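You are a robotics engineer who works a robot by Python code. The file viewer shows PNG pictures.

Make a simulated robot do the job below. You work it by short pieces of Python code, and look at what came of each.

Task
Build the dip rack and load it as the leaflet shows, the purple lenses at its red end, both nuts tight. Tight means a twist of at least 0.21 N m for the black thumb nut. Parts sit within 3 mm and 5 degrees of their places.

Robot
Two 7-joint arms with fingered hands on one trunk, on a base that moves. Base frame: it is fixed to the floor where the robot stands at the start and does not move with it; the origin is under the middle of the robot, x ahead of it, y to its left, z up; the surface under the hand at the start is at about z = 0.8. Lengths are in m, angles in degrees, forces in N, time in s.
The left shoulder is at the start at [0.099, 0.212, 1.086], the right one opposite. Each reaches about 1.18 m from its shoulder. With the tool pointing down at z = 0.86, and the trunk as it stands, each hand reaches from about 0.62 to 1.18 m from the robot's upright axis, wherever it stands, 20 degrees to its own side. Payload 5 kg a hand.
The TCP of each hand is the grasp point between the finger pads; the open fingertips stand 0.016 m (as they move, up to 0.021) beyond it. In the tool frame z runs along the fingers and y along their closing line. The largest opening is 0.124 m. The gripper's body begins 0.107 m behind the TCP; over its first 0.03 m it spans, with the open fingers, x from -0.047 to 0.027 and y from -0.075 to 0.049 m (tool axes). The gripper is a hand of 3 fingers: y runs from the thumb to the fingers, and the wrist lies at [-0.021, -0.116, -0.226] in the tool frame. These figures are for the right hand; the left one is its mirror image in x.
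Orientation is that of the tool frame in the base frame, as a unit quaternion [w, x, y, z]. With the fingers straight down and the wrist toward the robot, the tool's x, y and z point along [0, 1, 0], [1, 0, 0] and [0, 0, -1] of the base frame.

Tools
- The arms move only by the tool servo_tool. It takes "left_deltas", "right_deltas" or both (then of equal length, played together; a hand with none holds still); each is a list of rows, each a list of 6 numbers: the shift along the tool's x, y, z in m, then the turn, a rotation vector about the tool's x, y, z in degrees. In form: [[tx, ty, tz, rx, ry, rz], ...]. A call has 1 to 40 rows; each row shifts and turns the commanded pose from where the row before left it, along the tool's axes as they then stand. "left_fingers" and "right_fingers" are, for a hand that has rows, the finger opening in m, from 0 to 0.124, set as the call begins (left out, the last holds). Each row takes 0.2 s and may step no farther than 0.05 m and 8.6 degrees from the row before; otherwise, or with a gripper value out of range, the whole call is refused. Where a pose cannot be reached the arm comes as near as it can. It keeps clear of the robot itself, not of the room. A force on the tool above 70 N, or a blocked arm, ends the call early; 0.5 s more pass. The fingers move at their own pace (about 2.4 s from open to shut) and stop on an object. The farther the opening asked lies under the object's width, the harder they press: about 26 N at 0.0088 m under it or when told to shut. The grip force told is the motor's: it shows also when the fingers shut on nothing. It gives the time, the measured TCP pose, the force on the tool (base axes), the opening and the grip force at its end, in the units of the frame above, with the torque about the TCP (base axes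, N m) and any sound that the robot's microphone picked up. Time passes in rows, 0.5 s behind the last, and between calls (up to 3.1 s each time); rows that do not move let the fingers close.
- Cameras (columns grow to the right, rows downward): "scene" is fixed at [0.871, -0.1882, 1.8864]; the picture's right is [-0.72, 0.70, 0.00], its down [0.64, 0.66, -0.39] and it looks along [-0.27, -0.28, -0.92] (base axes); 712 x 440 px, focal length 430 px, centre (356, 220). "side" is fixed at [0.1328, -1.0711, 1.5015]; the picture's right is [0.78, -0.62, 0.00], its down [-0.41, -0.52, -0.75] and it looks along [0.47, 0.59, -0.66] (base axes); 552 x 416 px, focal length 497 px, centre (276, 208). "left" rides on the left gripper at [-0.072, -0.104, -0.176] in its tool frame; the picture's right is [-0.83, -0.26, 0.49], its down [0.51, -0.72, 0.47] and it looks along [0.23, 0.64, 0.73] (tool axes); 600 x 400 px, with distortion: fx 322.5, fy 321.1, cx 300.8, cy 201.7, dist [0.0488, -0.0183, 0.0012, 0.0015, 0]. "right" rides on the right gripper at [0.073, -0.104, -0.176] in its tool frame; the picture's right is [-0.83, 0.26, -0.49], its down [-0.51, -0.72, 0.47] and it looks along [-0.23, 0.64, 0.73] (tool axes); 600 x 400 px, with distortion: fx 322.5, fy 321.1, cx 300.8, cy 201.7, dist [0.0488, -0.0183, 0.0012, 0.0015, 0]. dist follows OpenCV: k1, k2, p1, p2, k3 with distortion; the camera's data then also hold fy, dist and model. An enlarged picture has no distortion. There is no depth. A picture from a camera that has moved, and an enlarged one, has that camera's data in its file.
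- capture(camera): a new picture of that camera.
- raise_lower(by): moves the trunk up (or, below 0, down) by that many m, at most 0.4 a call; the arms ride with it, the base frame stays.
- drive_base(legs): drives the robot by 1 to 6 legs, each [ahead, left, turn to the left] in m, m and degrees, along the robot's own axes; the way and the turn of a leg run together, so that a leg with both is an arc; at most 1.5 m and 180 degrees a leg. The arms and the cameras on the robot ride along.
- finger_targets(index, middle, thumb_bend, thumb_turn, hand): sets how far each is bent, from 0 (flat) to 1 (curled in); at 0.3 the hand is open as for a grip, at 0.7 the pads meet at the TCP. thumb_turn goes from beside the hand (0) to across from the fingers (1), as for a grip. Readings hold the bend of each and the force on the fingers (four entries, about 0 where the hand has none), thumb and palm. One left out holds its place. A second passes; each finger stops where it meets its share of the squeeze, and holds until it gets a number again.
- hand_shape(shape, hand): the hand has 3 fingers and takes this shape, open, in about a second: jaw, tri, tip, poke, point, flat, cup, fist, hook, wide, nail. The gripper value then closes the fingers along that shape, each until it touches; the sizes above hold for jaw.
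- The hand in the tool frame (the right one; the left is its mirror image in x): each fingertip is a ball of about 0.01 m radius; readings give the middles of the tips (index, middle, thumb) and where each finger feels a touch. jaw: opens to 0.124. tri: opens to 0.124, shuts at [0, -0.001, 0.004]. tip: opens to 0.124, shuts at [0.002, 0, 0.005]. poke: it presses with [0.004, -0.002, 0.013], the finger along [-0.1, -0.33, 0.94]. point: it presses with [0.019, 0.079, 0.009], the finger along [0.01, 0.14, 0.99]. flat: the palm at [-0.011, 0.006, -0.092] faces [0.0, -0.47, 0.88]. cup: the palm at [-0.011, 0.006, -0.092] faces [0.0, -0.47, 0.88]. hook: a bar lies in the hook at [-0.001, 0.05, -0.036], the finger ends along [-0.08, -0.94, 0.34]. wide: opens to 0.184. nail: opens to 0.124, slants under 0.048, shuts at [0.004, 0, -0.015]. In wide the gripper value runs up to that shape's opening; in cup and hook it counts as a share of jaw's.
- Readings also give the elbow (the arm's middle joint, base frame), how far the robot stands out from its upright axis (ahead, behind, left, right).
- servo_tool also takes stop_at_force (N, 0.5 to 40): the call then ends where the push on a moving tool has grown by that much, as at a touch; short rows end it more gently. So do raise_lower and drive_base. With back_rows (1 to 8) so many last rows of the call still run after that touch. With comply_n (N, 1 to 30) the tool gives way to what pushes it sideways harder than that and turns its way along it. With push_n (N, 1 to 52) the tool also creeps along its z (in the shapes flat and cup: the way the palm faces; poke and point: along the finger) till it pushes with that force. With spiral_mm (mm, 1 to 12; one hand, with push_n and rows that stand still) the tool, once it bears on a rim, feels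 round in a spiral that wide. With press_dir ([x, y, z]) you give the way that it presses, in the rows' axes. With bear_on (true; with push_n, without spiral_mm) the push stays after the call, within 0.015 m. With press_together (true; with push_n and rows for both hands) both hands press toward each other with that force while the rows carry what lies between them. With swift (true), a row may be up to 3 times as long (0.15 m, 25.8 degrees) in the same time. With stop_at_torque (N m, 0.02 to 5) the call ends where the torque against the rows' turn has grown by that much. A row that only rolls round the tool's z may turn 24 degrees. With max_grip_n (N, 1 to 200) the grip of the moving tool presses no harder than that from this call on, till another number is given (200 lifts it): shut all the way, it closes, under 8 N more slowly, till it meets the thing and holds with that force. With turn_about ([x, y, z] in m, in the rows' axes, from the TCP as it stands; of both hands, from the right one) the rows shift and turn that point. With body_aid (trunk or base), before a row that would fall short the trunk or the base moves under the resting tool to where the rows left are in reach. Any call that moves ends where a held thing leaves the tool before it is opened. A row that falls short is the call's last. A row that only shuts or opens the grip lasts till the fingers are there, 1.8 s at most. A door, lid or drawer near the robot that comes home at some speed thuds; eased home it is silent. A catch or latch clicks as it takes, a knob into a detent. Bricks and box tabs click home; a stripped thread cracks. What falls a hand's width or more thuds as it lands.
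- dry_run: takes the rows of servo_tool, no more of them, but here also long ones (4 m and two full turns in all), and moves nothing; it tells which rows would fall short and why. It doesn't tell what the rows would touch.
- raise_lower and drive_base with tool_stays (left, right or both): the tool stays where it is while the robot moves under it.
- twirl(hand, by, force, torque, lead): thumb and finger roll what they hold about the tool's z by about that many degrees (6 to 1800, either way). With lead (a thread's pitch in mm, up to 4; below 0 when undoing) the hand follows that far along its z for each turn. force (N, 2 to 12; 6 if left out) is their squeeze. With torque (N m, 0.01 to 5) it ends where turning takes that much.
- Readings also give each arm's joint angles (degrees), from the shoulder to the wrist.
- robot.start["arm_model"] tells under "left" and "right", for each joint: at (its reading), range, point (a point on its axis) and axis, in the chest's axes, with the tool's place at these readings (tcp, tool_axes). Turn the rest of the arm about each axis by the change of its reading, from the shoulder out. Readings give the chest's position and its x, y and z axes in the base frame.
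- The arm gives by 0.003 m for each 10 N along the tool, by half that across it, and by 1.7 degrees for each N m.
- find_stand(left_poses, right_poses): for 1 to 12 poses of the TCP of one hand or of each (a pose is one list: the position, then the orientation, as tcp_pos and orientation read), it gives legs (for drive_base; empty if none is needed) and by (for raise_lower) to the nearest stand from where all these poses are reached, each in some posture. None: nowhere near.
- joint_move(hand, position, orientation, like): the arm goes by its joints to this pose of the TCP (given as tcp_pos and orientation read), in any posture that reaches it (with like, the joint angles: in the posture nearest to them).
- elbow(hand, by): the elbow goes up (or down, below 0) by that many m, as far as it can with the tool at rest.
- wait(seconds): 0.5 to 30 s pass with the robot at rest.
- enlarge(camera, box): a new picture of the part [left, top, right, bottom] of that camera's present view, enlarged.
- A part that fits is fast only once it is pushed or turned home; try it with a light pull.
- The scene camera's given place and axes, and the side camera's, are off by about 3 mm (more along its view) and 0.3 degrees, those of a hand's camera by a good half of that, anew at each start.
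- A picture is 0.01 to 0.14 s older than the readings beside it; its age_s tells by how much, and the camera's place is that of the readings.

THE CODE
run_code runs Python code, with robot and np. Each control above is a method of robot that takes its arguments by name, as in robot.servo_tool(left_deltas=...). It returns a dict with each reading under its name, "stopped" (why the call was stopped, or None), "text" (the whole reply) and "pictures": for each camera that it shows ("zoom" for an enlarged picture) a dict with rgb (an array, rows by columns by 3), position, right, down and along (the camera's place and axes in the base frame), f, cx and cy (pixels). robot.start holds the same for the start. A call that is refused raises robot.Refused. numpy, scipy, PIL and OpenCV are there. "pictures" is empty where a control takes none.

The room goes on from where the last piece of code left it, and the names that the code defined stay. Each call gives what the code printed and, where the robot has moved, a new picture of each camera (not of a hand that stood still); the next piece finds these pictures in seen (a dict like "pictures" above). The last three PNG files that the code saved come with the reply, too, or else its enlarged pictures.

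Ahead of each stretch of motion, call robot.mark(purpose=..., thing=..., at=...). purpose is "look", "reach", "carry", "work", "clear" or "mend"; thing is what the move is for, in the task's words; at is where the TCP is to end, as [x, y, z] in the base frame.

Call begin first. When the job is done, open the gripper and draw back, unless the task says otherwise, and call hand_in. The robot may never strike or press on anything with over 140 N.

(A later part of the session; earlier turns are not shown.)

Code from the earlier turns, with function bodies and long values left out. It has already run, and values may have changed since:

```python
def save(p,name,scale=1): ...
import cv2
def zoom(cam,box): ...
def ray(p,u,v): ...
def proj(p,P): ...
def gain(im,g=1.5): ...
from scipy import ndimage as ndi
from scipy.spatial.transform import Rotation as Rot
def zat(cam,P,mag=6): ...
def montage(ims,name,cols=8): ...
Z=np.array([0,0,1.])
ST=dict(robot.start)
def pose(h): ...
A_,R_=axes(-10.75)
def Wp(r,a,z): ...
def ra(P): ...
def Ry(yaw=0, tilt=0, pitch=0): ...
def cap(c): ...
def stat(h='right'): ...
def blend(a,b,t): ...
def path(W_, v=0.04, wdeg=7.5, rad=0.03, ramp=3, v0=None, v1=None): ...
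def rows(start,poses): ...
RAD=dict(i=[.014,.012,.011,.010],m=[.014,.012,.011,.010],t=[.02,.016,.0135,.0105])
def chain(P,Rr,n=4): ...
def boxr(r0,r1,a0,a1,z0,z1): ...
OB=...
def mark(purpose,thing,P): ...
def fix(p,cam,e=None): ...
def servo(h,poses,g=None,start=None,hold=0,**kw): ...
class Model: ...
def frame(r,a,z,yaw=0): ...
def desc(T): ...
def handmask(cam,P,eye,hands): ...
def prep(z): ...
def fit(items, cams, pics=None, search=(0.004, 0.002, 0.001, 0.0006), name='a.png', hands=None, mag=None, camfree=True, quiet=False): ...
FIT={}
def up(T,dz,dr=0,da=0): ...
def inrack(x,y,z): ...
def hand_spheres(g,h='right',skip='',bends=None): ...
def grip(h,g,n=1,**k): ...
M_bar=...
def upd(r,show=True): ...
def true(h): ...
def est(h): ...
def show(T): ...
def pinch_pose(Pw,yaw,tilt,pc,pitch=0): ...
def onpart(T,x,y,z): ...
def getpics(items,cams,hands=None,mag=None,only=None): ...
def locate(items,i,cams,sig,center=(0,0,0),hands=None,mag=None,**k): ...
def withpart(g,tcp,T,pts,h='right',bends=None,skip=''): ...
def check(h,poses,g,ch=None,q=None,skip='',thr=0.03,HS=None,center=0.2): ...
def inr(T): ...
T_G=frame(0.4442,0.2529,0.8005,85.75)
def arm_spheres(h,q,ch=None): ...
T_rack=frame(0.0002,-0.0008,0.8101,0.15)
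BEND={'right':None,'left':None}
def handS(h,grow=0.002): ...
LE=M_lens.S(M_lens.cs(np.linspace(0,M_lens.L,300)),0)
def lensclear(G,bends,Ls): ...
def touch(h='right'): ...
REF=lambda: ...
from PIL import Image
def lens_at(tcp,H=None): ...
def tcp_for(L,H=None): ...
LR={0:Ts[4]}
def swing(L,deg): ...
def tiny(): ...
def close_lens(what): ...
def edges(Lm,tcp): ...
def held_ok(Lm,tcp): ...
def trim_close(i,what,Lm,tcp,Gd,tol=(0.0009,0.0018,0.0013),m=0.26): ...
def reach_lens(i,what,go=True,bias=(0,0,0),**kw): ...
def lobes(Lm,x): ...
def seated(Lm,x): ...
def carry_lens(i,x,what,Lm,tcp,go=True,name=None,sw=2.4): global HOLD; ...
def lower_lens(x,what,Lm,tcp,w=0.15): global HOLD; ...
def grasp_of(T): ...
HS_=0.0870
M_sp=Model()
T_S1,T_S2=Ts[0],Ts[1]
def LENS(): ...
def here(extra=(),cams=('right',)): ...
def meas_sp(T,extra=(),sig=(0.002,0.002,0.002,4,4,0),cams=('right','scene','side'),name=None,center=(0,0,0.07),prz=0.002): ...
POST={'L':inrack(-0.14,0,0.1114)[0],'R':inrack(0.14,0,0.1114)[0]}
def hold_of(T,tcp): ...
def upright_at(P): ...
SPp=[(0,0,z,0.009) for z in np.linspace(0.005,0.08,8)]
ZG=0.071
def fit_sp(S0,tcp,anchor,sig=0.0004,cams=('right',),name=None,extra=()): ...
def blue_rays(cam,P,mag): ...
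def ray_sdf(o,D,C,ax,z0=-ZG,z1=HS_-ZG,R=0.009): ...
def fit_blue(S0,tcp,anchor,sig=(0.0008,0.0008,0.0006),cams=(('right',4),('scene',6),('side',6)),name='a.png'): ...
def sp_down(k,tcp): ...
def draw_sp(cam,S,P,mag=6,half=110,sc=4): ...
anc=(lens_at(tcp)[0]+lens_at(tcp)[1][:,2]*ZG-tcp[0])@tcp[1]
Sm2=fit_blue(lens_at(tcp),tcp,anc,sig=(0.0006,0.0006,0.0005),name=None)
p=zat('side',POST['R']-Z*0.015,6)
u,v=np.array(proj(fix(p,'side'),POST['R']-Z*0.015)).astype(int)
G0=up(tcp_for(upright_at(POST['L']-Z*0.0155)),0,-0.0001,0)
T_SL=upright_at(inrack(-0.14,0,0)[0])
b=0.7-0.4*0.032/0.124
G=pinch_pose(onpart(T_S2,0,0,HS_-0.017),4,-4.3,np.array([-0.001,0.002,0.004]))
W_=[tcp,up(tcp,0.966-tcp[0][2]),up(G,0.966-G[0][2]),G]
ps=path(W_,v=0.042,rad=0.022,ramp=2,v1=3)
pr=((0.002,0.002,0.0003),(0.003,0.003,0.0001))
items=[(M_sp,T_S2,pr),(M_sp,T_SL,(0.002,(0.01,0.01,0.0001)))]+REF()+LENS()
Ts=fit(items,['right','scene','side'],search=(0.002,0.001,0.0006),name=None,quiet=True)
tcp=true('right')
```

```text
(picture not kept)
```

```python
grip('right',0.0); stat(); touch()
tcp=here(cams=('right','scene')); zg=(onpart(T_S2,0,0,ZG)-tcp[0])@tcp[1]; print((zg*1000).round(1))
C=tcp[0]+tcp[1]@np.array([-0.0018,0.0026,zg[2]-0.0002]); ax=tcp[1]@np.array([-0.008,0.060,-1.0]); ax/=np.linalg.norm(ax)
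Sg=(C-ax*ZG,Rot.align_vectors([ax],[Z])[0].as_matrix()@frame(0,0,0,0)[1]); HOLD=hold_of(Sg,tcp)
G=tcp_for(upright_at(POST['R']+Z*0.007))
W_=[tcp,up(tcp,0.138),up(G,0.010),G]
ps=path(W_,v=0.036,rad=[0.012,0.008],ramp=2,v1=3)
OB.pop('S2',None); check('right',ps,0.012,HS=withpart(0.012,tcp,Sg,SPp),center=0)
mark('carry','second blue spacer',G[0]-Z*0.118); r=servo('right',ps,start=tcp); stat(); touch()
tcp=here(cams=('right','scene'))
anc=(lens_at(tcp)[0]+lens_at(tcp)[1][:,2]*ZG-tcp[0])@tcp[1]
Sm=fit_blue(lens_at(tcp),tcp,anc,sig=(0.0008,0.0008,0.0004))
print('bottom - post tip',((ra(Sm[0])-ra(POST['R']))*1000).round(2),'by hold',((ra(lens_at(tcp)[0])-ra(POST['R']))*1000).round(2))
```

```text
t 245.8 stopped: None | right joints allow a turn about the tool's z of: [90.0, -240.0]
right raz [ 0.1836 -0.0167  0.8754] ang [ 4.2  -4.49 -0.47] F [-0.1  0.8 -1. ] M [-0.03, -0.01, -0.05] gap 0.0079 grip 10.5 
   q [139.1, 50.3, -104.2, 131.9, 51.6, -74.8, 85.0] bend [0.68, 0.67, 0.67, 1.0] ff [3.5, 2.8, 0.0, 0.1, 6.0, 0.0] 
   tips [[0.0117, 0.011, 0.0048], [-0.013, 0.0152, 0.0032], [-0.0002, -0.0138, 0.0026]] tri
   touch [[0.0066, 0.0065, 0.0049], [-0.0072, 0.0084, 0.0045], [0.0001, -0.0069, 0.0037]] mean [-0.01, 0.22, 0.02]
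true raz [183.2 -16.5 875.9] ang [ 4.12 -4.4  -0.54] read raz [183.6 -16.7 875.4] ang [ 4.2  -4.49 -0.47]
[-1.9  2.5  4.3]
8 rows; ik err 0.0001 margin (12, 0, array([ 140.,   50., -104.,  132.,   53.,  -75.,   85.])) end [149.  44. -97. 126.  68. -80.  81.] {'table': (8, 'part', 0), 'postR': (4, 'part', 7), 'stand': (15, 'm', 0)}
t 247.9 stopped: None | right joints allow a turn about the tool's z of: [110.0, -230.0]
right raz [ 0.1399 -0.0039  1.0042] ang [ 4.2  -3.52 -0.53] F [-0.1 -0.4 -0.4] M [-0.02, 0.0, -0.03] gap 0.0053 grip 10.1 
   q [149.3, 43.8, -97.1, 125.4, 68.8, -79.8, 80.3] bend [0.69, 0.67, 0.68, 1.0] ff [4.4, 4.8, 0.0, 0.0, 8.7, 0.0] 
   tips [[0.0131, 0.0109, 0.0054], [-0.0123, 0.0143, 0.0045], [0.0003, -0.0138, 0.0038]] tri
   touch [[0.0068, 0.0061, 0.0046], [-0.0065, 0.0089, 0.0041], [-0.001, -0.0052, 0.0036]] mean None
true raz [ 139.2   -3.7 1003.8] ang [ 4.01 -3.4  -0.59] read raz [ 139.9   -3.9 1004.2] ang [ 4.2  -3.52 -0.53]
raz [140.78  -1.04 928.5 ] mm  yaw -0.00 pitch 0.24 roll -0.48 n [148, 37, 88] sd bottom [0.1  0.1  0.19] grip pt in tool [-2.1  2.9  4.5]
bottom - post tip [ 0.58 -0.61  7.  ] by hold [ 0.78 -0.39  7.38]
at 248 s; pictures: scene, right, side, a.png
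```

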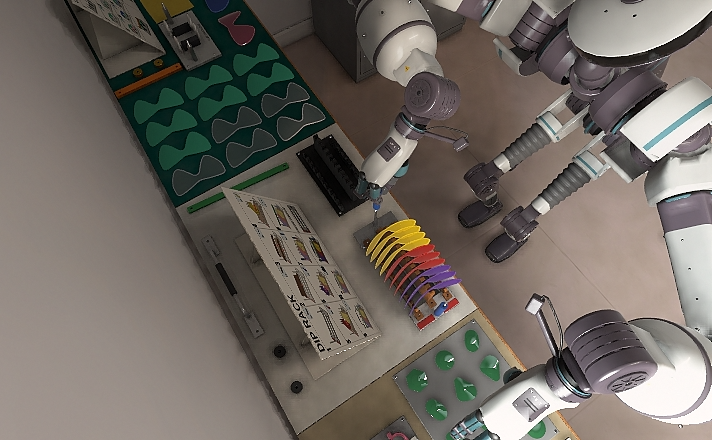

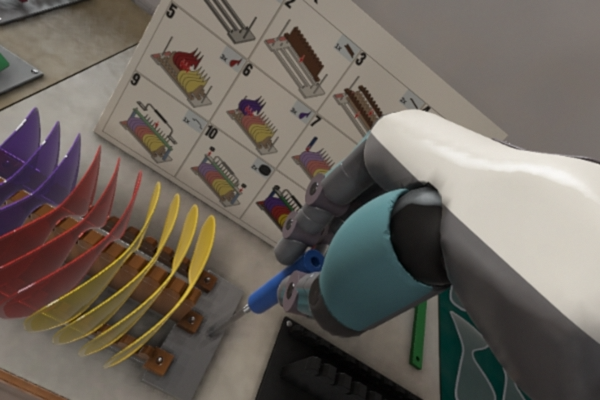

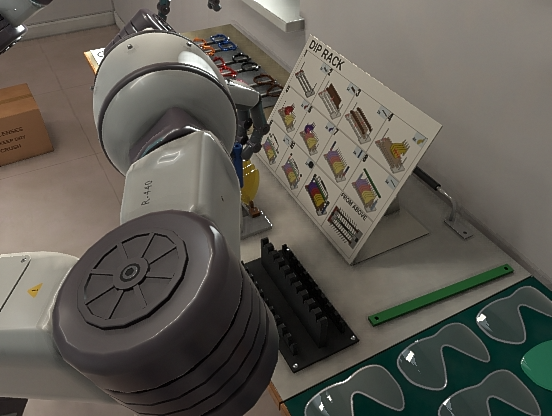

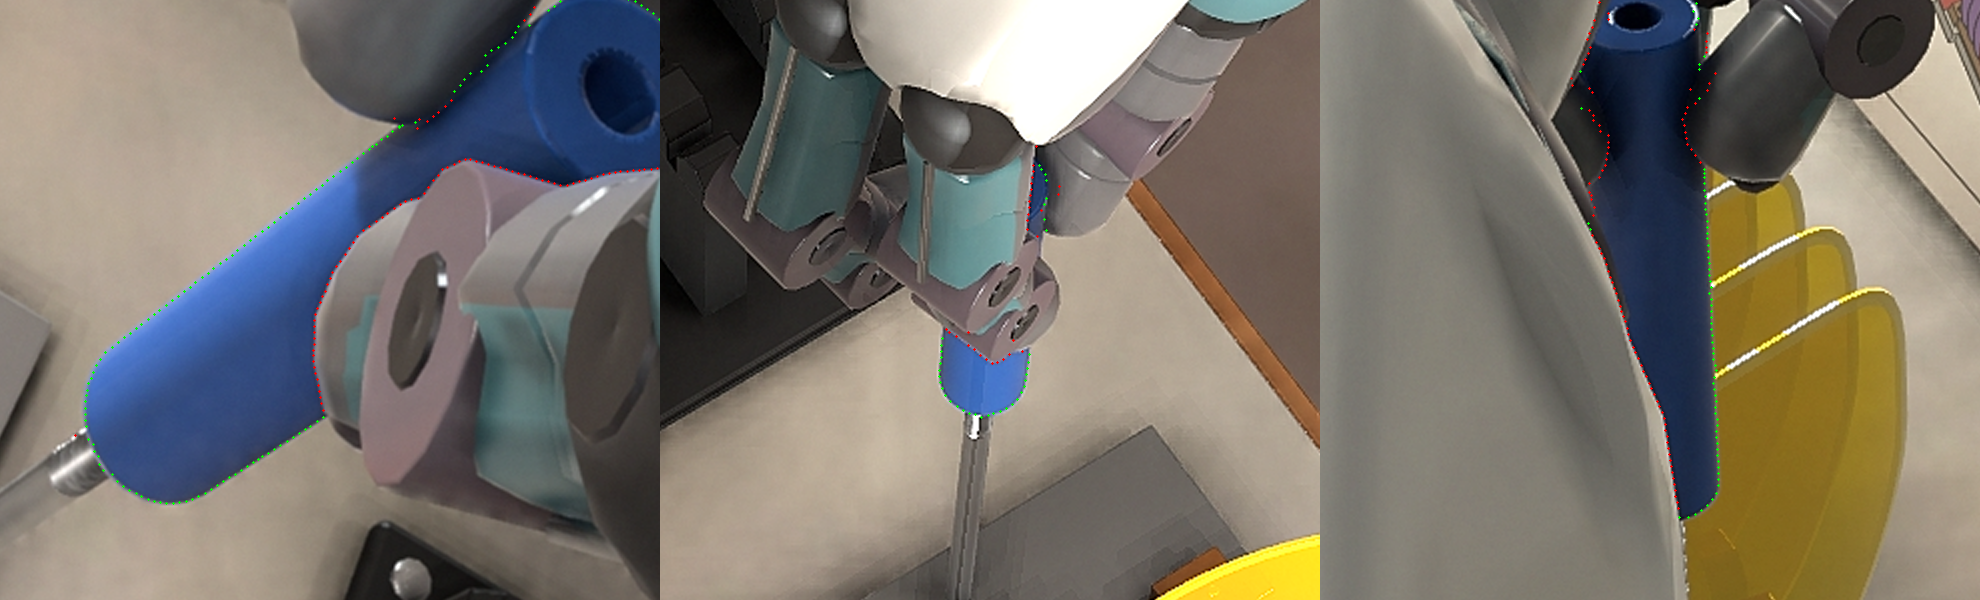

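```python
M_post=Model(); M_post.cylinder((0,0,-0.050),(0,0,-0.002),0.003,n=40)
def fit_post(k,occ,cams=('right','scene','side'),name='a.png'):
    items=[(M_post,upright_at(POST[k]),((0.002,0.002,0.00001),(0.002,0.002,0.0001)))]+[(m,T,'occ') for m,T in occ]
    pics=getpics(items,list(cams),mag={'right':5})
    Q=FIT['Q']; hands=[handS('right'),handS('left')]; rowsA=[];b=[];ims=[]
    for c in cams:
        if not pics[c]: continue
        p=zat(c,POST[k]-Z*0.025,6 if c!='right' else 5); q=dict(p,**{kk:Q[c][kk] for kk in('position','right','down','along')}) if c in Q else fix(p,c)
        n=np.cross(POST[k]-q['position'],Z); n/=np.linalg.norm(n); ss=np.arange(-0.007,0.00701,0.00005); prof=[]
        zs=[z for z in np.arange(0.003,0.06,0.0005)]
        X=np.array([POST[k]-Z*z for z in zs]); hid=handmask(c,X,q['position'],hands)
        for m,T in occ: hid|=m.hits((X-T[0])@T[1],T[1].T@(q['position']-T[0]))
        for z,h in zip(zs,hid):
            uv=np.array([proj(q,POST[k]-Z*z+n*s) for s in ss[[0,-1]]]); uv=uv[0]+(uv[1]-uv[0])*np.linspace(0,1,len(ss))[:,None]-0.5
            prof.append(np.stack([ndi.map_coordinates(p['rgb'][...,ch].astype(float),[uv[:,1],uv[:,0]],order=1) for ch in range(3)],1))
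        prof=np.array(prof); im=cv2.resize(gain(prof.astype(np.uint8),1.4),None,fx=2,fy=5,interpolation=cv2.INTER_LINEAR)
        for s in(-0.003,0,0.003): im[::6,int((s+0.007)/0.00005*2)+1]=(255,0,0)
        ims.append(im); print(c,'n (r,a)',round(n@R_,2),round(n@A_,2),'visible rows',int((~hid).sum()))
    montage(ims,name,3)
fit_post('R',[(M_sp,Sm)])
```

```text
right n (r,a) 0.87 -0.49 visible rows 102
scene n (r,a) -0.64 -0.77 visible rows 101
at 248 s; pictures: a.png
```

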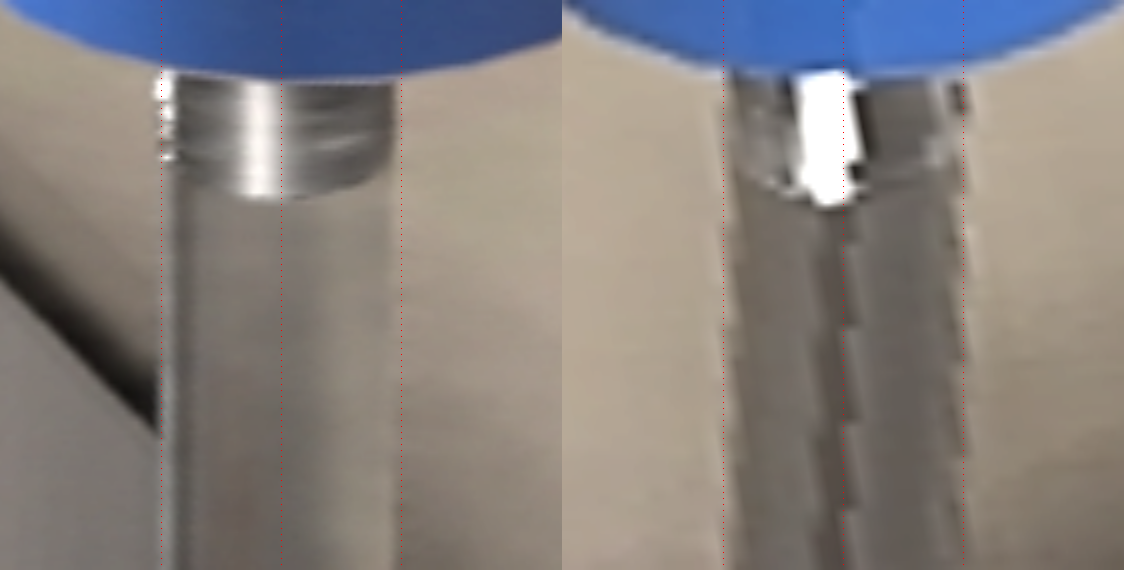

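```python
HOLD=hold_of(Sm,tcp)
G0=tcp_for(upright_at(POST['R']+Z*0.003)); G=tcp_for(upright_at(POST['R']-Z*0.1117))
ps=[G0,up(G0,-0.003),up(G0,-0.006)]+[blend(up(G0,-0.006),G,t) for t in np.linspace(0,1,23)[1:]]
r=servo('right',ps,start=tcp,stop_at_force=6); stat(); touch()
print('foot above base',((lens_at(est('right'))[0]-T_rack[0])[2]*1000).round(1)); tiny()
```

```text
t 253.4 stopped: None | right joints allow a turn about the tool's z of: [90.0, -240.0]
right raz [ 0.1376 -0.0018  0.8849] ang [ 4.2  -3.94 -0.75] F [ 1.3 -3.2  0.5] M [0.0, 0.02, -0.01] gap 0.0048 grip 10.0 
   q [140.2, 43.3, -103.4, 128.1, 54.4, -76.5, 87.1] bend [0.7, 0.68, 0.68, 1.0] ff [3.9, 5.7, 0.0, 0.2, 10.9, 0.0] 
   tips [[0.0126, 0.0108, 0.0045], [-0.0122, 0.0141, 0.0033], [0.0003, -0.0138, 0.0038]] tri
   touch [[0.006, 0.0058, 0.0049], [-0.0065, 0.009, 0.004], [-0.001, -0.0064, 0.0035]] mean None
foot above base 0.0
at 253 s; pictures: scene, right, side, t.png
```

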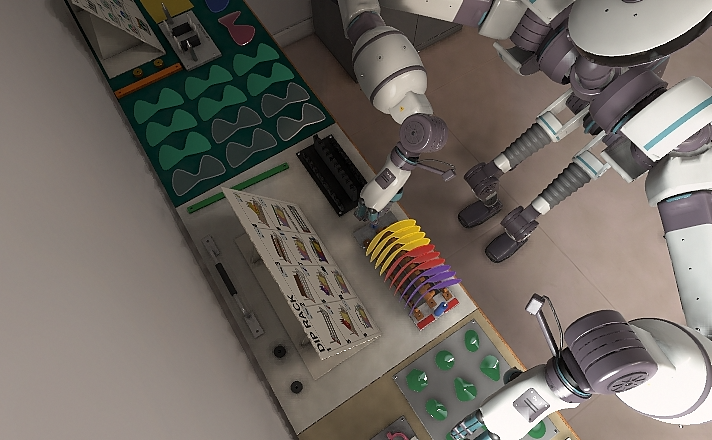

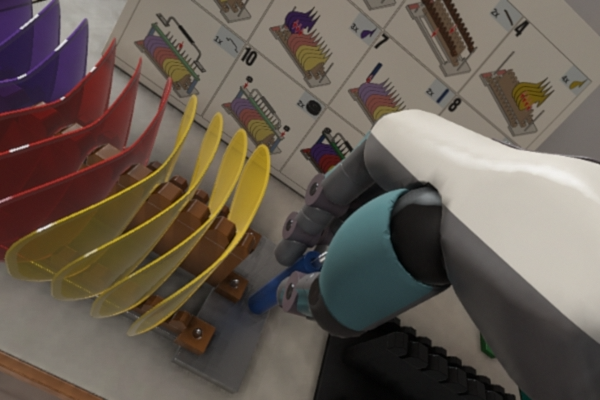

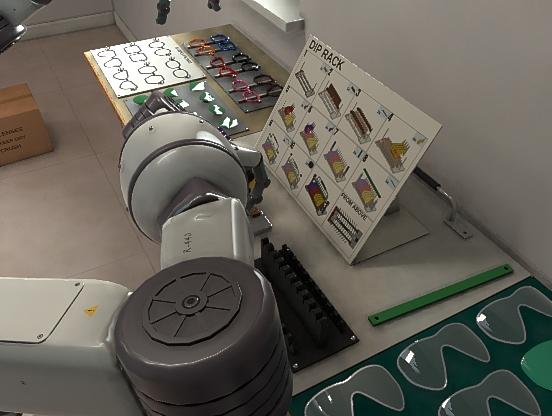

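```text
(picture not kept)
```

```python
mark('clear','second blue spacer',up(pose('right'),0.075)[0]); grip('right',0.032); stat()
T_SR=upright_at(inrack(0.14,0,0)[0])
items=[(M_bar,T_G,((0.004,0.004,0.0002),(0.001,0.001,0.03)))]
Ts=fit(items,['scene','side'],search=(0.004,0.002,0.001,0.0006),name='a.png'); T_Gn=Ts[0]; print(desc(T_G))
E=LE[(LE[:,2]>0.06)&(LE[:,1]>=0)&(LE[:,1]<0.05)]; print((E[np.argsort(E[:,1])][::3]*1000).round(1).tolist())
```

```text
t 255.7 stopped: None | right joints allow a turn about the tool's z of: [90.0, -240.0]
right raz [ 0.1378 -0.002   0.8849] ang [ 4.2  -3.94 -0.75] F [-0.4 -0.6  1.1] M [0.01, 0.0, 0.01] gap 0.0299 grip 0.1 
   q [140.2, 43.4, -103.3, 128.2, 54.3, -76.6, 87.2] bend [0.59, 0.59, 0.61, 1.0] ff [0.0, 0.0, 0.0, 0.0, 0.0, 0.0] 
   tips [[0.0127, 0.0258, 0.0053], [-0.0116, 0.0257, 0.0049], [0.0004, -0.0275, 0.0041]] tri
{('scene', 0): (204, 0.09), ('side', 0): (198, 0.14)}
item 0 raz [444.13 252.88 800.51] mm  yaw 85.78 pitch 0.00 roll -0.02 sd [0.09 0.05 0.07] [0.06 0.03 0.02]
raz [444.2 252.9 800.5] mm  yaw 85.75 pitch 0.00 roll 0.00
[[0.0, 0.0, 74.9], [-0.0, 3.1, 75.1], [-0.2, 7.8, 76.0], [-0.5, 12.4, 77.2], [-1.0, 17.0, 78.4], [-1.7, 21.6, 79.4], [-2.5, 26.1, 80.2], [-3.4, 30.7, 80.8], [-4.5, 35.3, 81.2], [-5.8, 40.0, 81.4], [-7.3, 44.6, 81.4], [-8.9, 49.2, 81.2]]
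at 256 s; pictures: scene, right, side, a.png
```

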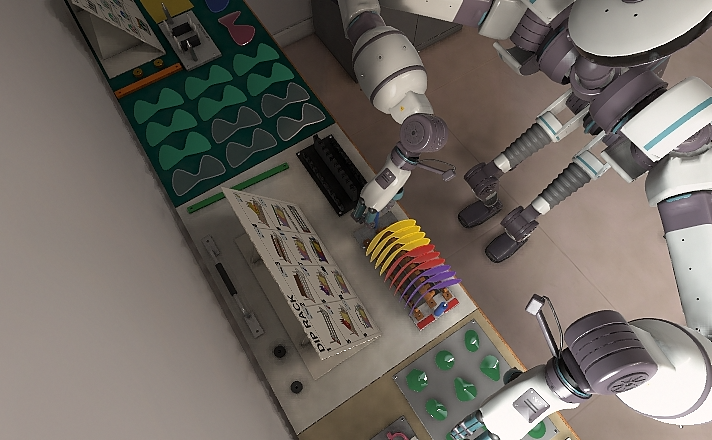

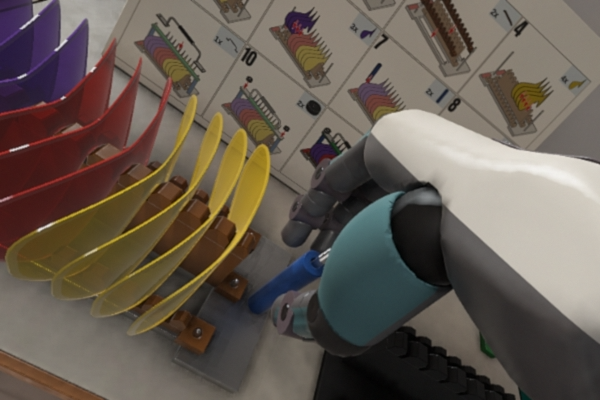

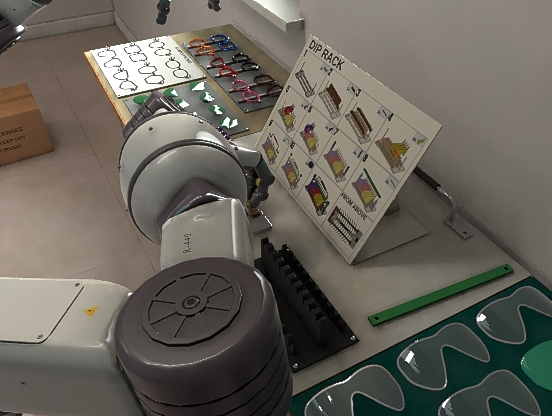

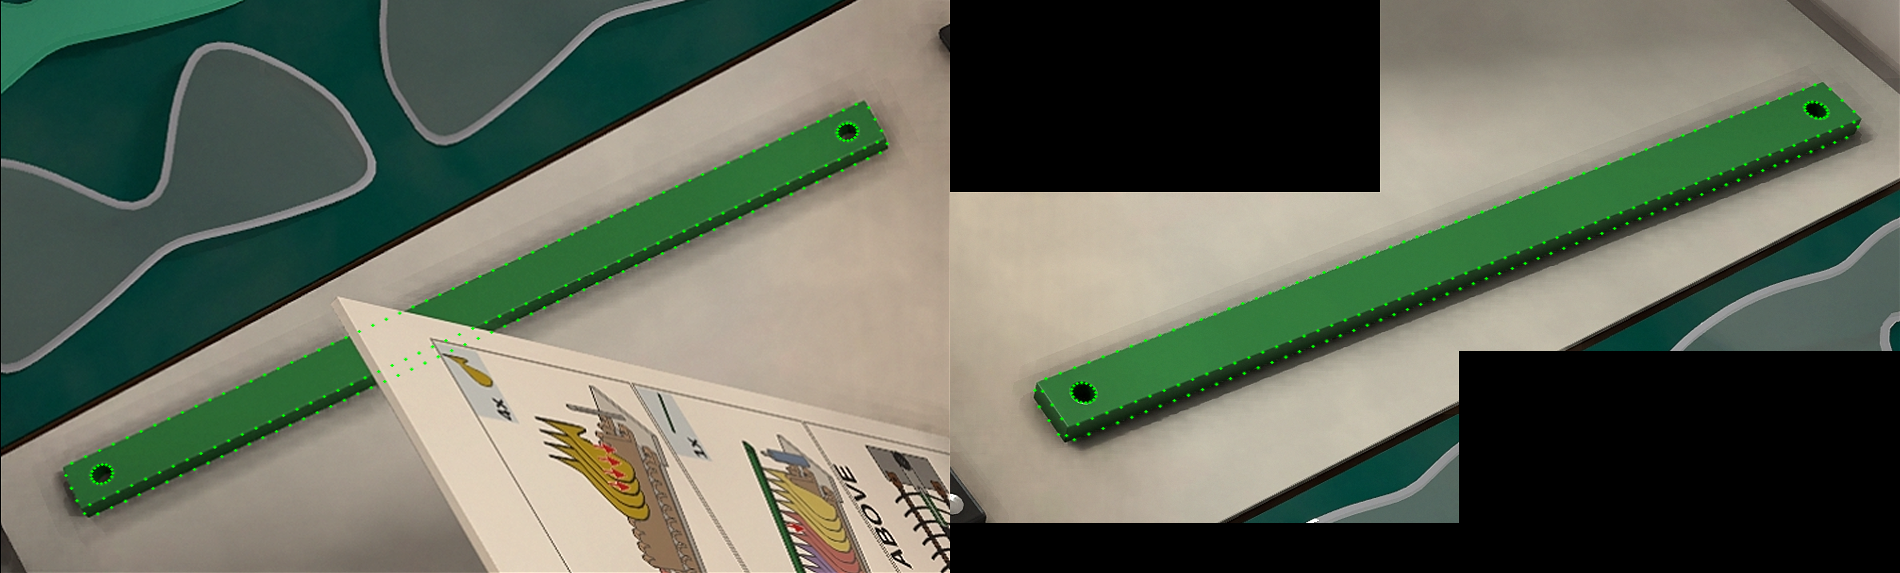

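```python
T_G=T_Gn
sc=fix(cap('scene'),'scene')
def onplane(p,u,v,z):
    o,d=ray(p,u,v); return ra(o+d*(z-o[2])/d[2])
for uv in ((165,53),(108,76),(118,96),(180,66)): print(uv,onplane(sc,*uv,0.803).round(3))
OB['spR']=boxr(0.131,0.149,-0.0095,0.0085,0.81,0.897); OB['leaf2']=boxr(0.80,1.25,0.13,0.42,0.8,1.08)
for k in ('tall','near','far'): OB.pop(k,None)
tcp=here(cams=('right','scene'))
PN=np.array([0.004,0,0.0])
Gb=pinch_pose(onpart(T_G,0,0,0.030),85.78,0,PN); print(show(Gb))
T1=up(tcp,0.968-tcp[0][2])
ps1=path([tcp,T1],v=0.03,ramp=1); check('right',ps1,0.032,center=0)
Wm=(Wp(0.33,0.06,0.968),Ry(50,0)); Wa=up(Gb,0.10)
ps2=path([T1,Wm,Wa,Gb],v=0.044,wdeg=8,rad=[0.08,0.06],ramp=2,v1=3)
gs=[max(0.03,0.124-0.0105*k) for k in range(len(ps2))]
q=check('right',ps2,gs,center=0,thr=0.05)
```

```text
(165, 53) [1.018 0.232 0.803]
(108, 76) [1.027 0.421 0.803]
(118, 96) [0.935 0.423 0.803]
(180, 66) [0.942 0.213 0.803]
true raz [137.9  -2.8 886.4] ang [ 4.13 -3.79 -0.87] read raz [137.8  -2.  884.9] ang [ 4.2  -3.94 -0.75]
raz [444.4 256.9 830.5] ang [85.78  0.    0.  ]
4 rows; ik err 0.0000 margin (16, 0, array([ 141.,   43., -103.,  128.,   56.,  -77.,   86.])) end [146.  44. -99. 127.  64. -79.  83.] {'postR': (12, 'i', 0), 'lenses': (25, 'i', 0), 'spR': (4, 'i', 0)}
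16 rows; ik err 0.0001 margin (17, 0, array([147.,  45., -99., 127.,  65., -76.,  79.])) end [124.  36. -91.  38. 128. -84. -86.] {'leaflet': (37, 'm', 10), 'table': (16, 'i', 15), 'green': (14, 'i', 15)}
at 256 s; pictures: 2304_zoom.png, 2305_zoom.png, 2306_zoom.png
```

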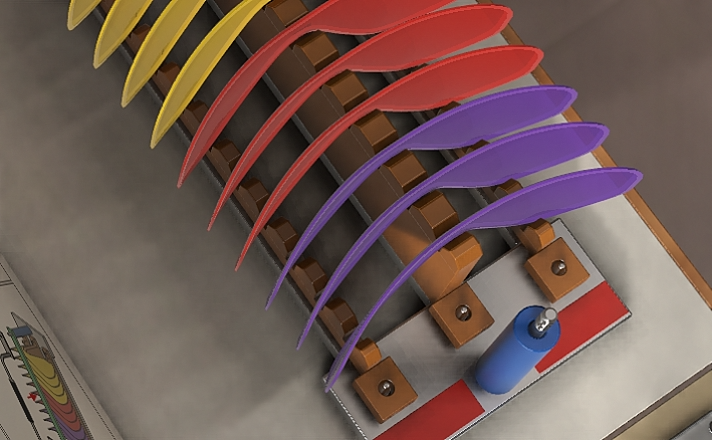

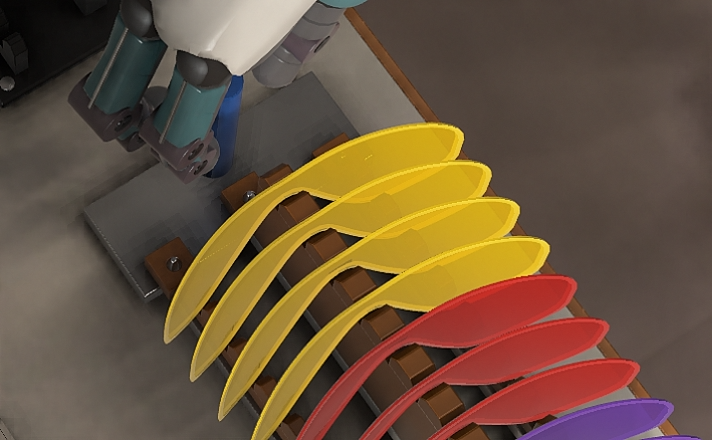

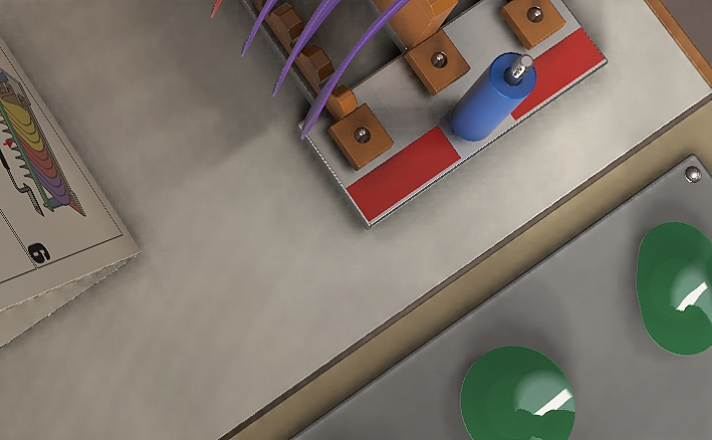

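```python
Gh=pinch_pose(onpart(T_G,0,0,0.050),85.78,0,PN)
Wm=(Wp(0.34,0.055,0.968),Ry(50,0)); Wa=up(Gh,0.085,0.004,-0.01)
ps2=path([T1,Wm,Wa,Gh],v=0.04,wdeg=7,rad=[0.08,0.05],ramp=2,v1=4)
gs=[max(0.03,0.124-0.0105*k) for k in range(len(ps2))]
q=check('right',ps2,gs,center=0,thr=0.05)
print(robot.dry_run(right_deltas=rows(tcp,ps1+ps2))['text'][:400])
mark('clear','second blue spacer',T1[0]); servo('right',ps1,start=tcp)
mark('reach','green bar',Gh[0]-Z*0.04); upd(robot.hand_shape(shape='nail',hand='right')); stat()
servo('right',ps2,g=0.030,start=T1); stat()
```

```text
17 rows; ik err 0.0001 margin (17, 0, array([147.,  45., -99., 127.,  65., -77.,  79.])) end [126.  36. -91.  38. 128. -85. -85.] {'leaflet': (46, 'm', 10), 'table': (36, 'i', 16), 'green': (31, 'i', 16)}
every row is in reach
right fingertips at the last pose, as now bent (base frame): [[0.713, -0.79, 0.844], [0.737, -0.797, 0.844], [0.712, -0.845, 0.845]]
t 256.8 stopped: None | right joints allow a turn about the tool's z of: [100.0, -240.0]
t 257.7 stopped: None | 
right raz [ 0.1379 -0.0016  0.9679] ang [ 4.2  -3.94 -0.75] F [-0.2 -0.7 -0.2] M [0.0, 0.0, -0.01] gap 0.1162 grip 0.0 
   q [146.1, 43.8, -98.3, 126.6, 64.0, -79.2, 82.3] bend [0.32, 0.92, 0.31, 0.97] ff [0.0, 0.0, 0.0, 0.1, 0.0, 0.0] 
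   tips [[0.0006, 0.0664, 0.0054], [-0.0136, -0.0047, -0.0539], [-0.0008, -0.0706, 0.003]] nail
t 261.7 stopped: None | right joints allow a turn about the tool's z of: [230.0, -10.0]
right raz [0.4443 0.2568 0.8482] ang [85.8  -0.23  0.03] F [-0.  -0.8  0. ] M [0.01, 0.04, -0.02] gap 0.031 grip 0.0 
   q [124.9, 35.9, -88.4, 38.0, 125.7, -85.9, -85.1] bend [0.71, 0.93, 0.5, 1.0] ff [0.1, 0.0, 0.0, 0.1, 0.1, 0.0] 
   tips [[0.0036, 0.0252, -0.0149], [-0.0127, -0.0043, -0.0564], [0.0027, -0.0256, -0.0174]] nail
at 262 s; pictures: scene, right, side
```

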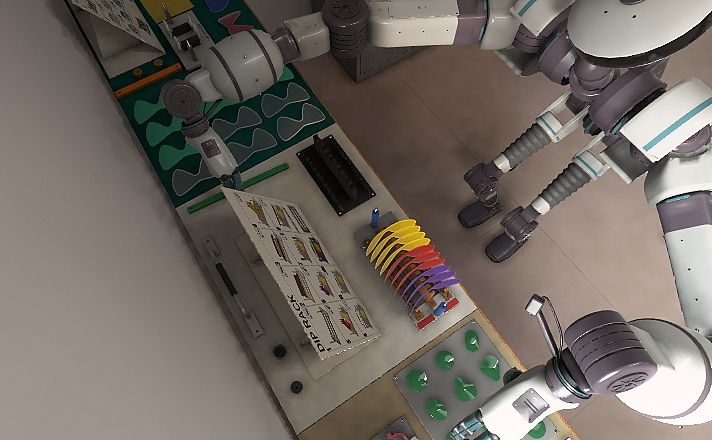

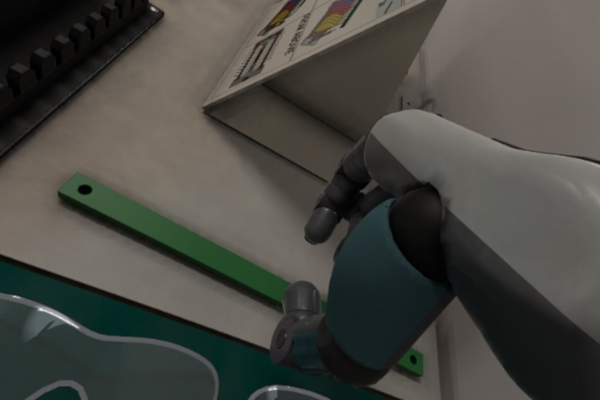

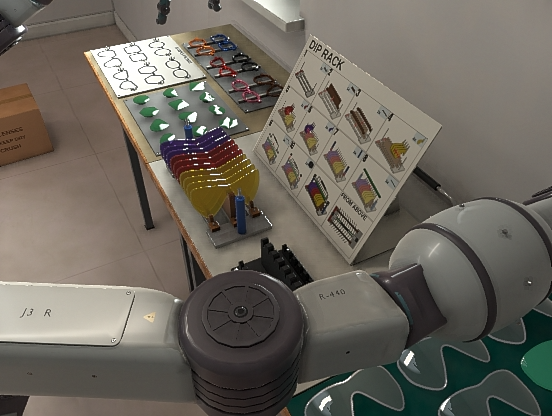

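```python
def handS(h,grow=0.002):
    p,R=pose(h)
    if ST[h+'_shape'] in('nail','tip'):
        S,N=hand_spheres(min(0.124,ST[h+'_finger_gap']),h,skip='imt'); S=S[[n!='cam' for n in N]]; tp=np.array(ST[h+'_fingertips']); sx=1 if h=='right' else -1; add=[]
        sl=1.0 if ST[h+'_shape']=='nail' else 0.5
        ji=[np.array([0.009*sx,0.046,-0.102]),tp[0]+[0.003*sx,0.027*sl+0.012,-0.040],tp[0]+[0,0.015*sl,-0.014],tp[0]]
        jm=[np.array([-0.016*sx,0.046,-0.102]),tp[1]+[0,0.045,0.005],tp[1]+[0,0.018,0.010],tp[1]]
        jt=[np.array([0,-0.035,-0.110]),tp[2]+[0,-0.025,-0.050],tp[2]+[0,-0.020*sl,-0.018],tp[2]]
        for j,k in((ji,'i'),(jm,'m'),(jt,'t')): add+=chain(np.array(j),np.array(RAD[k])+0.002)
        S=np.vstack([S,add])
    else:
        S,N=hand_spheres(min(0.124,ST[h+'_finger_gap']),h,bends=BEND[h]); S=S[[n!='cam' for n in N]]
    S=np.hstack([p+S[:,:3]@R.T,S[:,3:]+grow]); S2,_=arm_spheres(h,ST[h+'_joint angles']); return h,np.vstack([S,S2])
Ts=fit([(M_bar,T_G,None)],['right'],search=(0.004,0.002,0.001,0.0006),name='a.png'); tcp=true('right')
print('true',show(tcp),'read',show(pose('right')),'want',show(Gh)); print('bar centre in tool',((onpart(T_G,0,0,0.004)-tcp[0])@tcp[1]*1000).round(1))
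save(dict(zoom('right',[250,200,370,330])),'b.png',1)
```

```text
{('right', 0): (134, 0.11)}
right true - read: raz [0.37 0.84 0.58] rot [ 0.1   0.02 -0.03]
true raz [445.4 257.2 849.8] ang [85.73 -0.11 -0.05] read raz [444.3 256.8 848.2] ang [85.8  -0.23  0.03] want raz [444.4 256.9 850.5] ang [85.78  0.    0.  ]
bar centre in tool [ 4.5  0.9 45.3]
at 262 s; pictures: a.png, b.png
```

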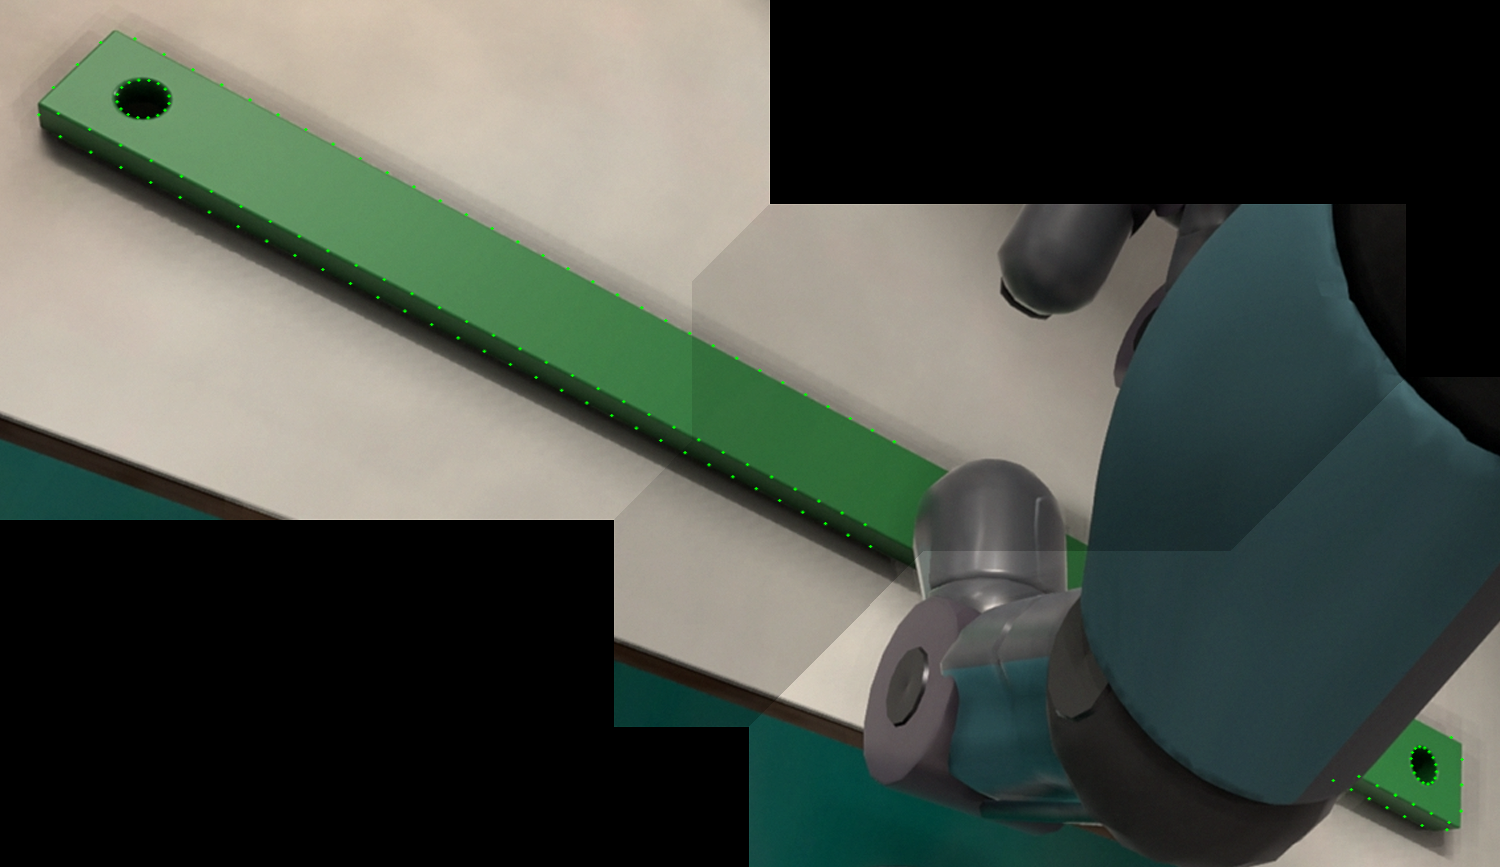

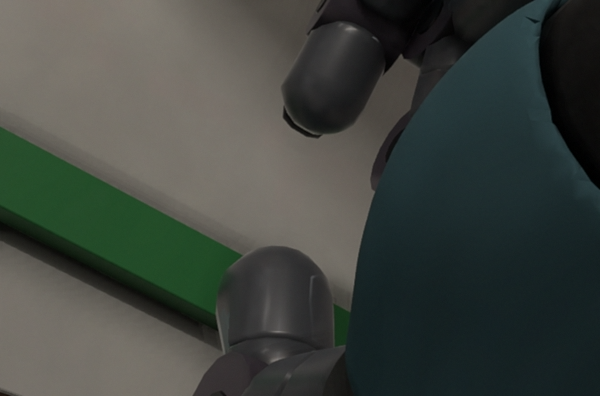

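```python
G=pinch_pose(onpart(T_G,0,0,0.0165),85.78,-1.0,np.array([0.0036,0,-0.016])); print(show(G))
ps=path([tcp,G],v=0.018,ramp=1,v1=2)
servo('right',ps,start=tcp); stat()
upd(robot.servo_tool(right_deltas=[[0]*6]*3,push_n=3)); stat(); touch()
Ts=fit([(M_bar,T_G,None)],['right'],search=(0.003,0.001,0.0006),name=None); tcp=true('right')
print('true',show(tcp)); print('bar centre in tool',((onpart(T_G,0,0,0.004)-tcp[0])@tcp[1]*1000).round(1))
save(dict(zoom('right',[230,190,390,340])),'b.png',1)
```

```text
raz [444.1 256.5 801. ] ang [85.78 -1.    0.  ]
t 262.9 stopped: None | right joints allow a turn about the tool's z of: [230.0, -10.0]
right raz [0.4445 0.2554 0.7988] ang [85.8  -1.02  0.13] F [0.  0.9 0.2] M [-0.01, 0.02, -0.04] gap 0.031 grip 0.0 
   q [120.7, 35.0, -87.4, 36.3, 125.8, -83.8, -87.9] bend [0.71, 0.93, 0.5, 1.0] ff [0.1, 0.0, 0.0, 0.0, 0.0, 0.1] 
   tips [[0.0036, 0.0252, -0.0149], [-0.0127, -0.0043, -0.0564], [0.0027, -0.0256, -0.0174]] nail
t 263.9 stopped: None | right joints allow a turn about the tool's z of: [220.0, -10.0]
right raz [0.4432 0.2573 0.7957] ang [85.8  -1.02  0.13] F [-0.8 -0.1  0.2] M [-0.01, 0.01, 0.02] gap 0.031 grip 0.1 
   q [120.5, 35.0, -87.3, 36.3, 125.7, -83.6, -88.1] bend [0.71, 0.93, 0.5, 1.0] ff [0.0, 0.0, 0.0, 0.0, 0.0, 0.0] 
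   tips [[0.0036, 0.0252, -0.0149], [-0.0127, -0.0043, -0.0564], [0.0027, -0.0256, -0.0174]] nail
   touch None mean [-0.35, 0.35, 0.23]
{('right', 0): (99, 0.11)}
right true - read: raz [-0.43  0.4   0.7 ] rot [0.   0.04 0.02]
true raz [442.9 256.1 796.1] ang [85.84 -0.96  0.13]
bar centre in tool [ 3.1 -1.3 -8.4]
at 264 s; pictures: scene, right, side, b.png
```

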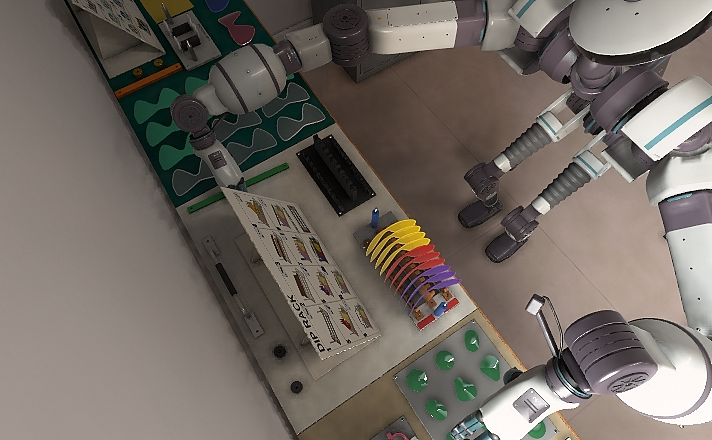

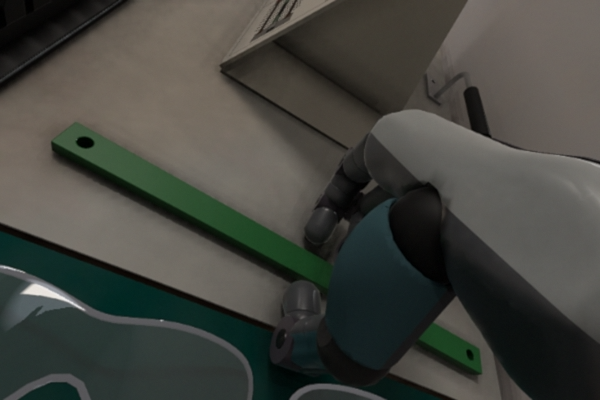

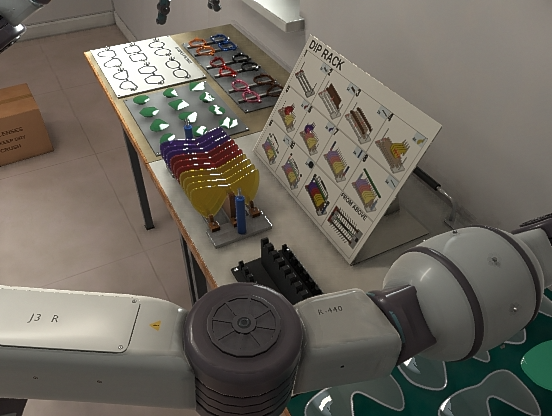

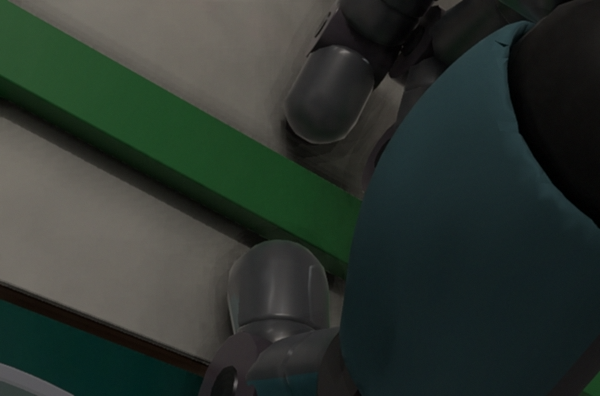

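```python
upd(robot.servo_tool(right_deltas=[[0]*6]*4,push_n=3)); stat(); touch()
assert ST['right_mean force'][2]>1.2 or ST['right_contact_force'][2]>1.5
upd(robot.servo_tool(right_deltas=[[0]*6],right_fingers=0.0,push_n=3,max_grip_n=8)); stat(); touch()
def meas_bar(Tp,cams=('right','scene','side'),name=None,extra=(),wide=True,sig=(0.002,0.002,0.002,6,1.5,1.5)):
    items=[(M_bar,Tp,(0.003,(0.1,0.1,0.1)))]+list(extra)
    if wide: Ts=locate(items,0,list(cams),list(sig),center=(0,0,0.004),name=name,quiet=True)
    else: Ts=fit(items,list(cams),search=(0.002,0.001,0.0006),name=name,quiet=True)
    tcp=true('right'); B=Ts[0]; n={c:(sum(len(m[2]) for m in FIT['meas'] if m[0]==c and m[1]==0)) for c in cams}; res=np.concatenate([r for m,r in zip(FIT['meas'],FIT['rs']) if m[1]==0])
    H=hold_of(B,tcp); print(desc(B),n,'res %.2f'%np.median(np.abs(res)*0.2)); print('centre in tool',((onpart(B,0,0,0.004)-tcp[0])@tcp[1]*1000).round(1),'x axis',H[1][:,0].round(4),'z axis',H[1][:,2].round(3),'true',show(tcp)); return B,tcp
Bm,tcp=meas_bar(T_G)
save(dict(zoom('right',[230,190,390,340])),'b.png',1)
```

```text
t 264.9 stopped: None | right joints allow a turn about the tool's z of: [220.0, -10.0]
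right raz [0.4431 0.2564 0.7947] ang [85.69 -1.02  0.14] F [-0.6 -0.2  3.8] M [0.05, 0.01, -0.01] gap 0.0311 grip 0.0 
   q [120.3, 35.0, -87.1, 36.1, 125.7, -83.6, -88.1] bend [0.71, 0.93, 0.5, 1.0] ff [2.4, 0.0, 0.0, 0.1, 0.5, 0.0] 
   tips [[0.0036, 0.0252, -0.0149], [-0.0127, -0.0043, -0.0564], [0.0027, -0.0256, -0.0174]] nail
   touch [[0.0095, 0.0191, -0.005], None, [0.003, -0.0261, -0.0058]] mean [0.14, 0.17, 2.26]
t 265.6 stopped: None | right joints allow a turn about the tool's z of: [220.0, -10.0]
right raz [0.4429 0.2563 0.7945] ang [85.8  -1.02  0.13] F [-1.2 -0.   3.5] M [-0.02, 0.0, -0.03] gap 0.0211 grip 0.1 
   q [120.3, 35.0, -87.1, 36.1, 125.7, -83.6, -88.1] bend [0.73, 0.93, 0.5, 1.0] ff [2.2, 0.1, 0.1, 0.0, 0.6, 0.0] 
   tips [[0.0054, 0.0183, -0.0149], [-0.0127, -0.0043, -0.0564], [0.0035, -0.0208, -0.0165]] nail
   touch [[0.0108, 0.0118, -0.0047], None, [0.0029, -0.0221, -0.006]] mean None
coarse raz [444.45 253.01 800.16] mm  yaw 85.76 pitch 0.03 roll -1.10
raz [444.47 252.86 800.11] mm  yaw 85.75 pitch 0.06 roll -1.15 {'right': 101, 'scene': 178, 'side': 0} res 0.05
centre in tool [ 3.3 -1.9 -9.2] x axis [-1.     -0.0006 -0.0018] z axis [ 0.002  0.037 -0.999] true raz [442.6 256.3 794.9] ang [85.78 -0.98  0.16]
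at 266 s; pictures: scene, right, side, b.png
```

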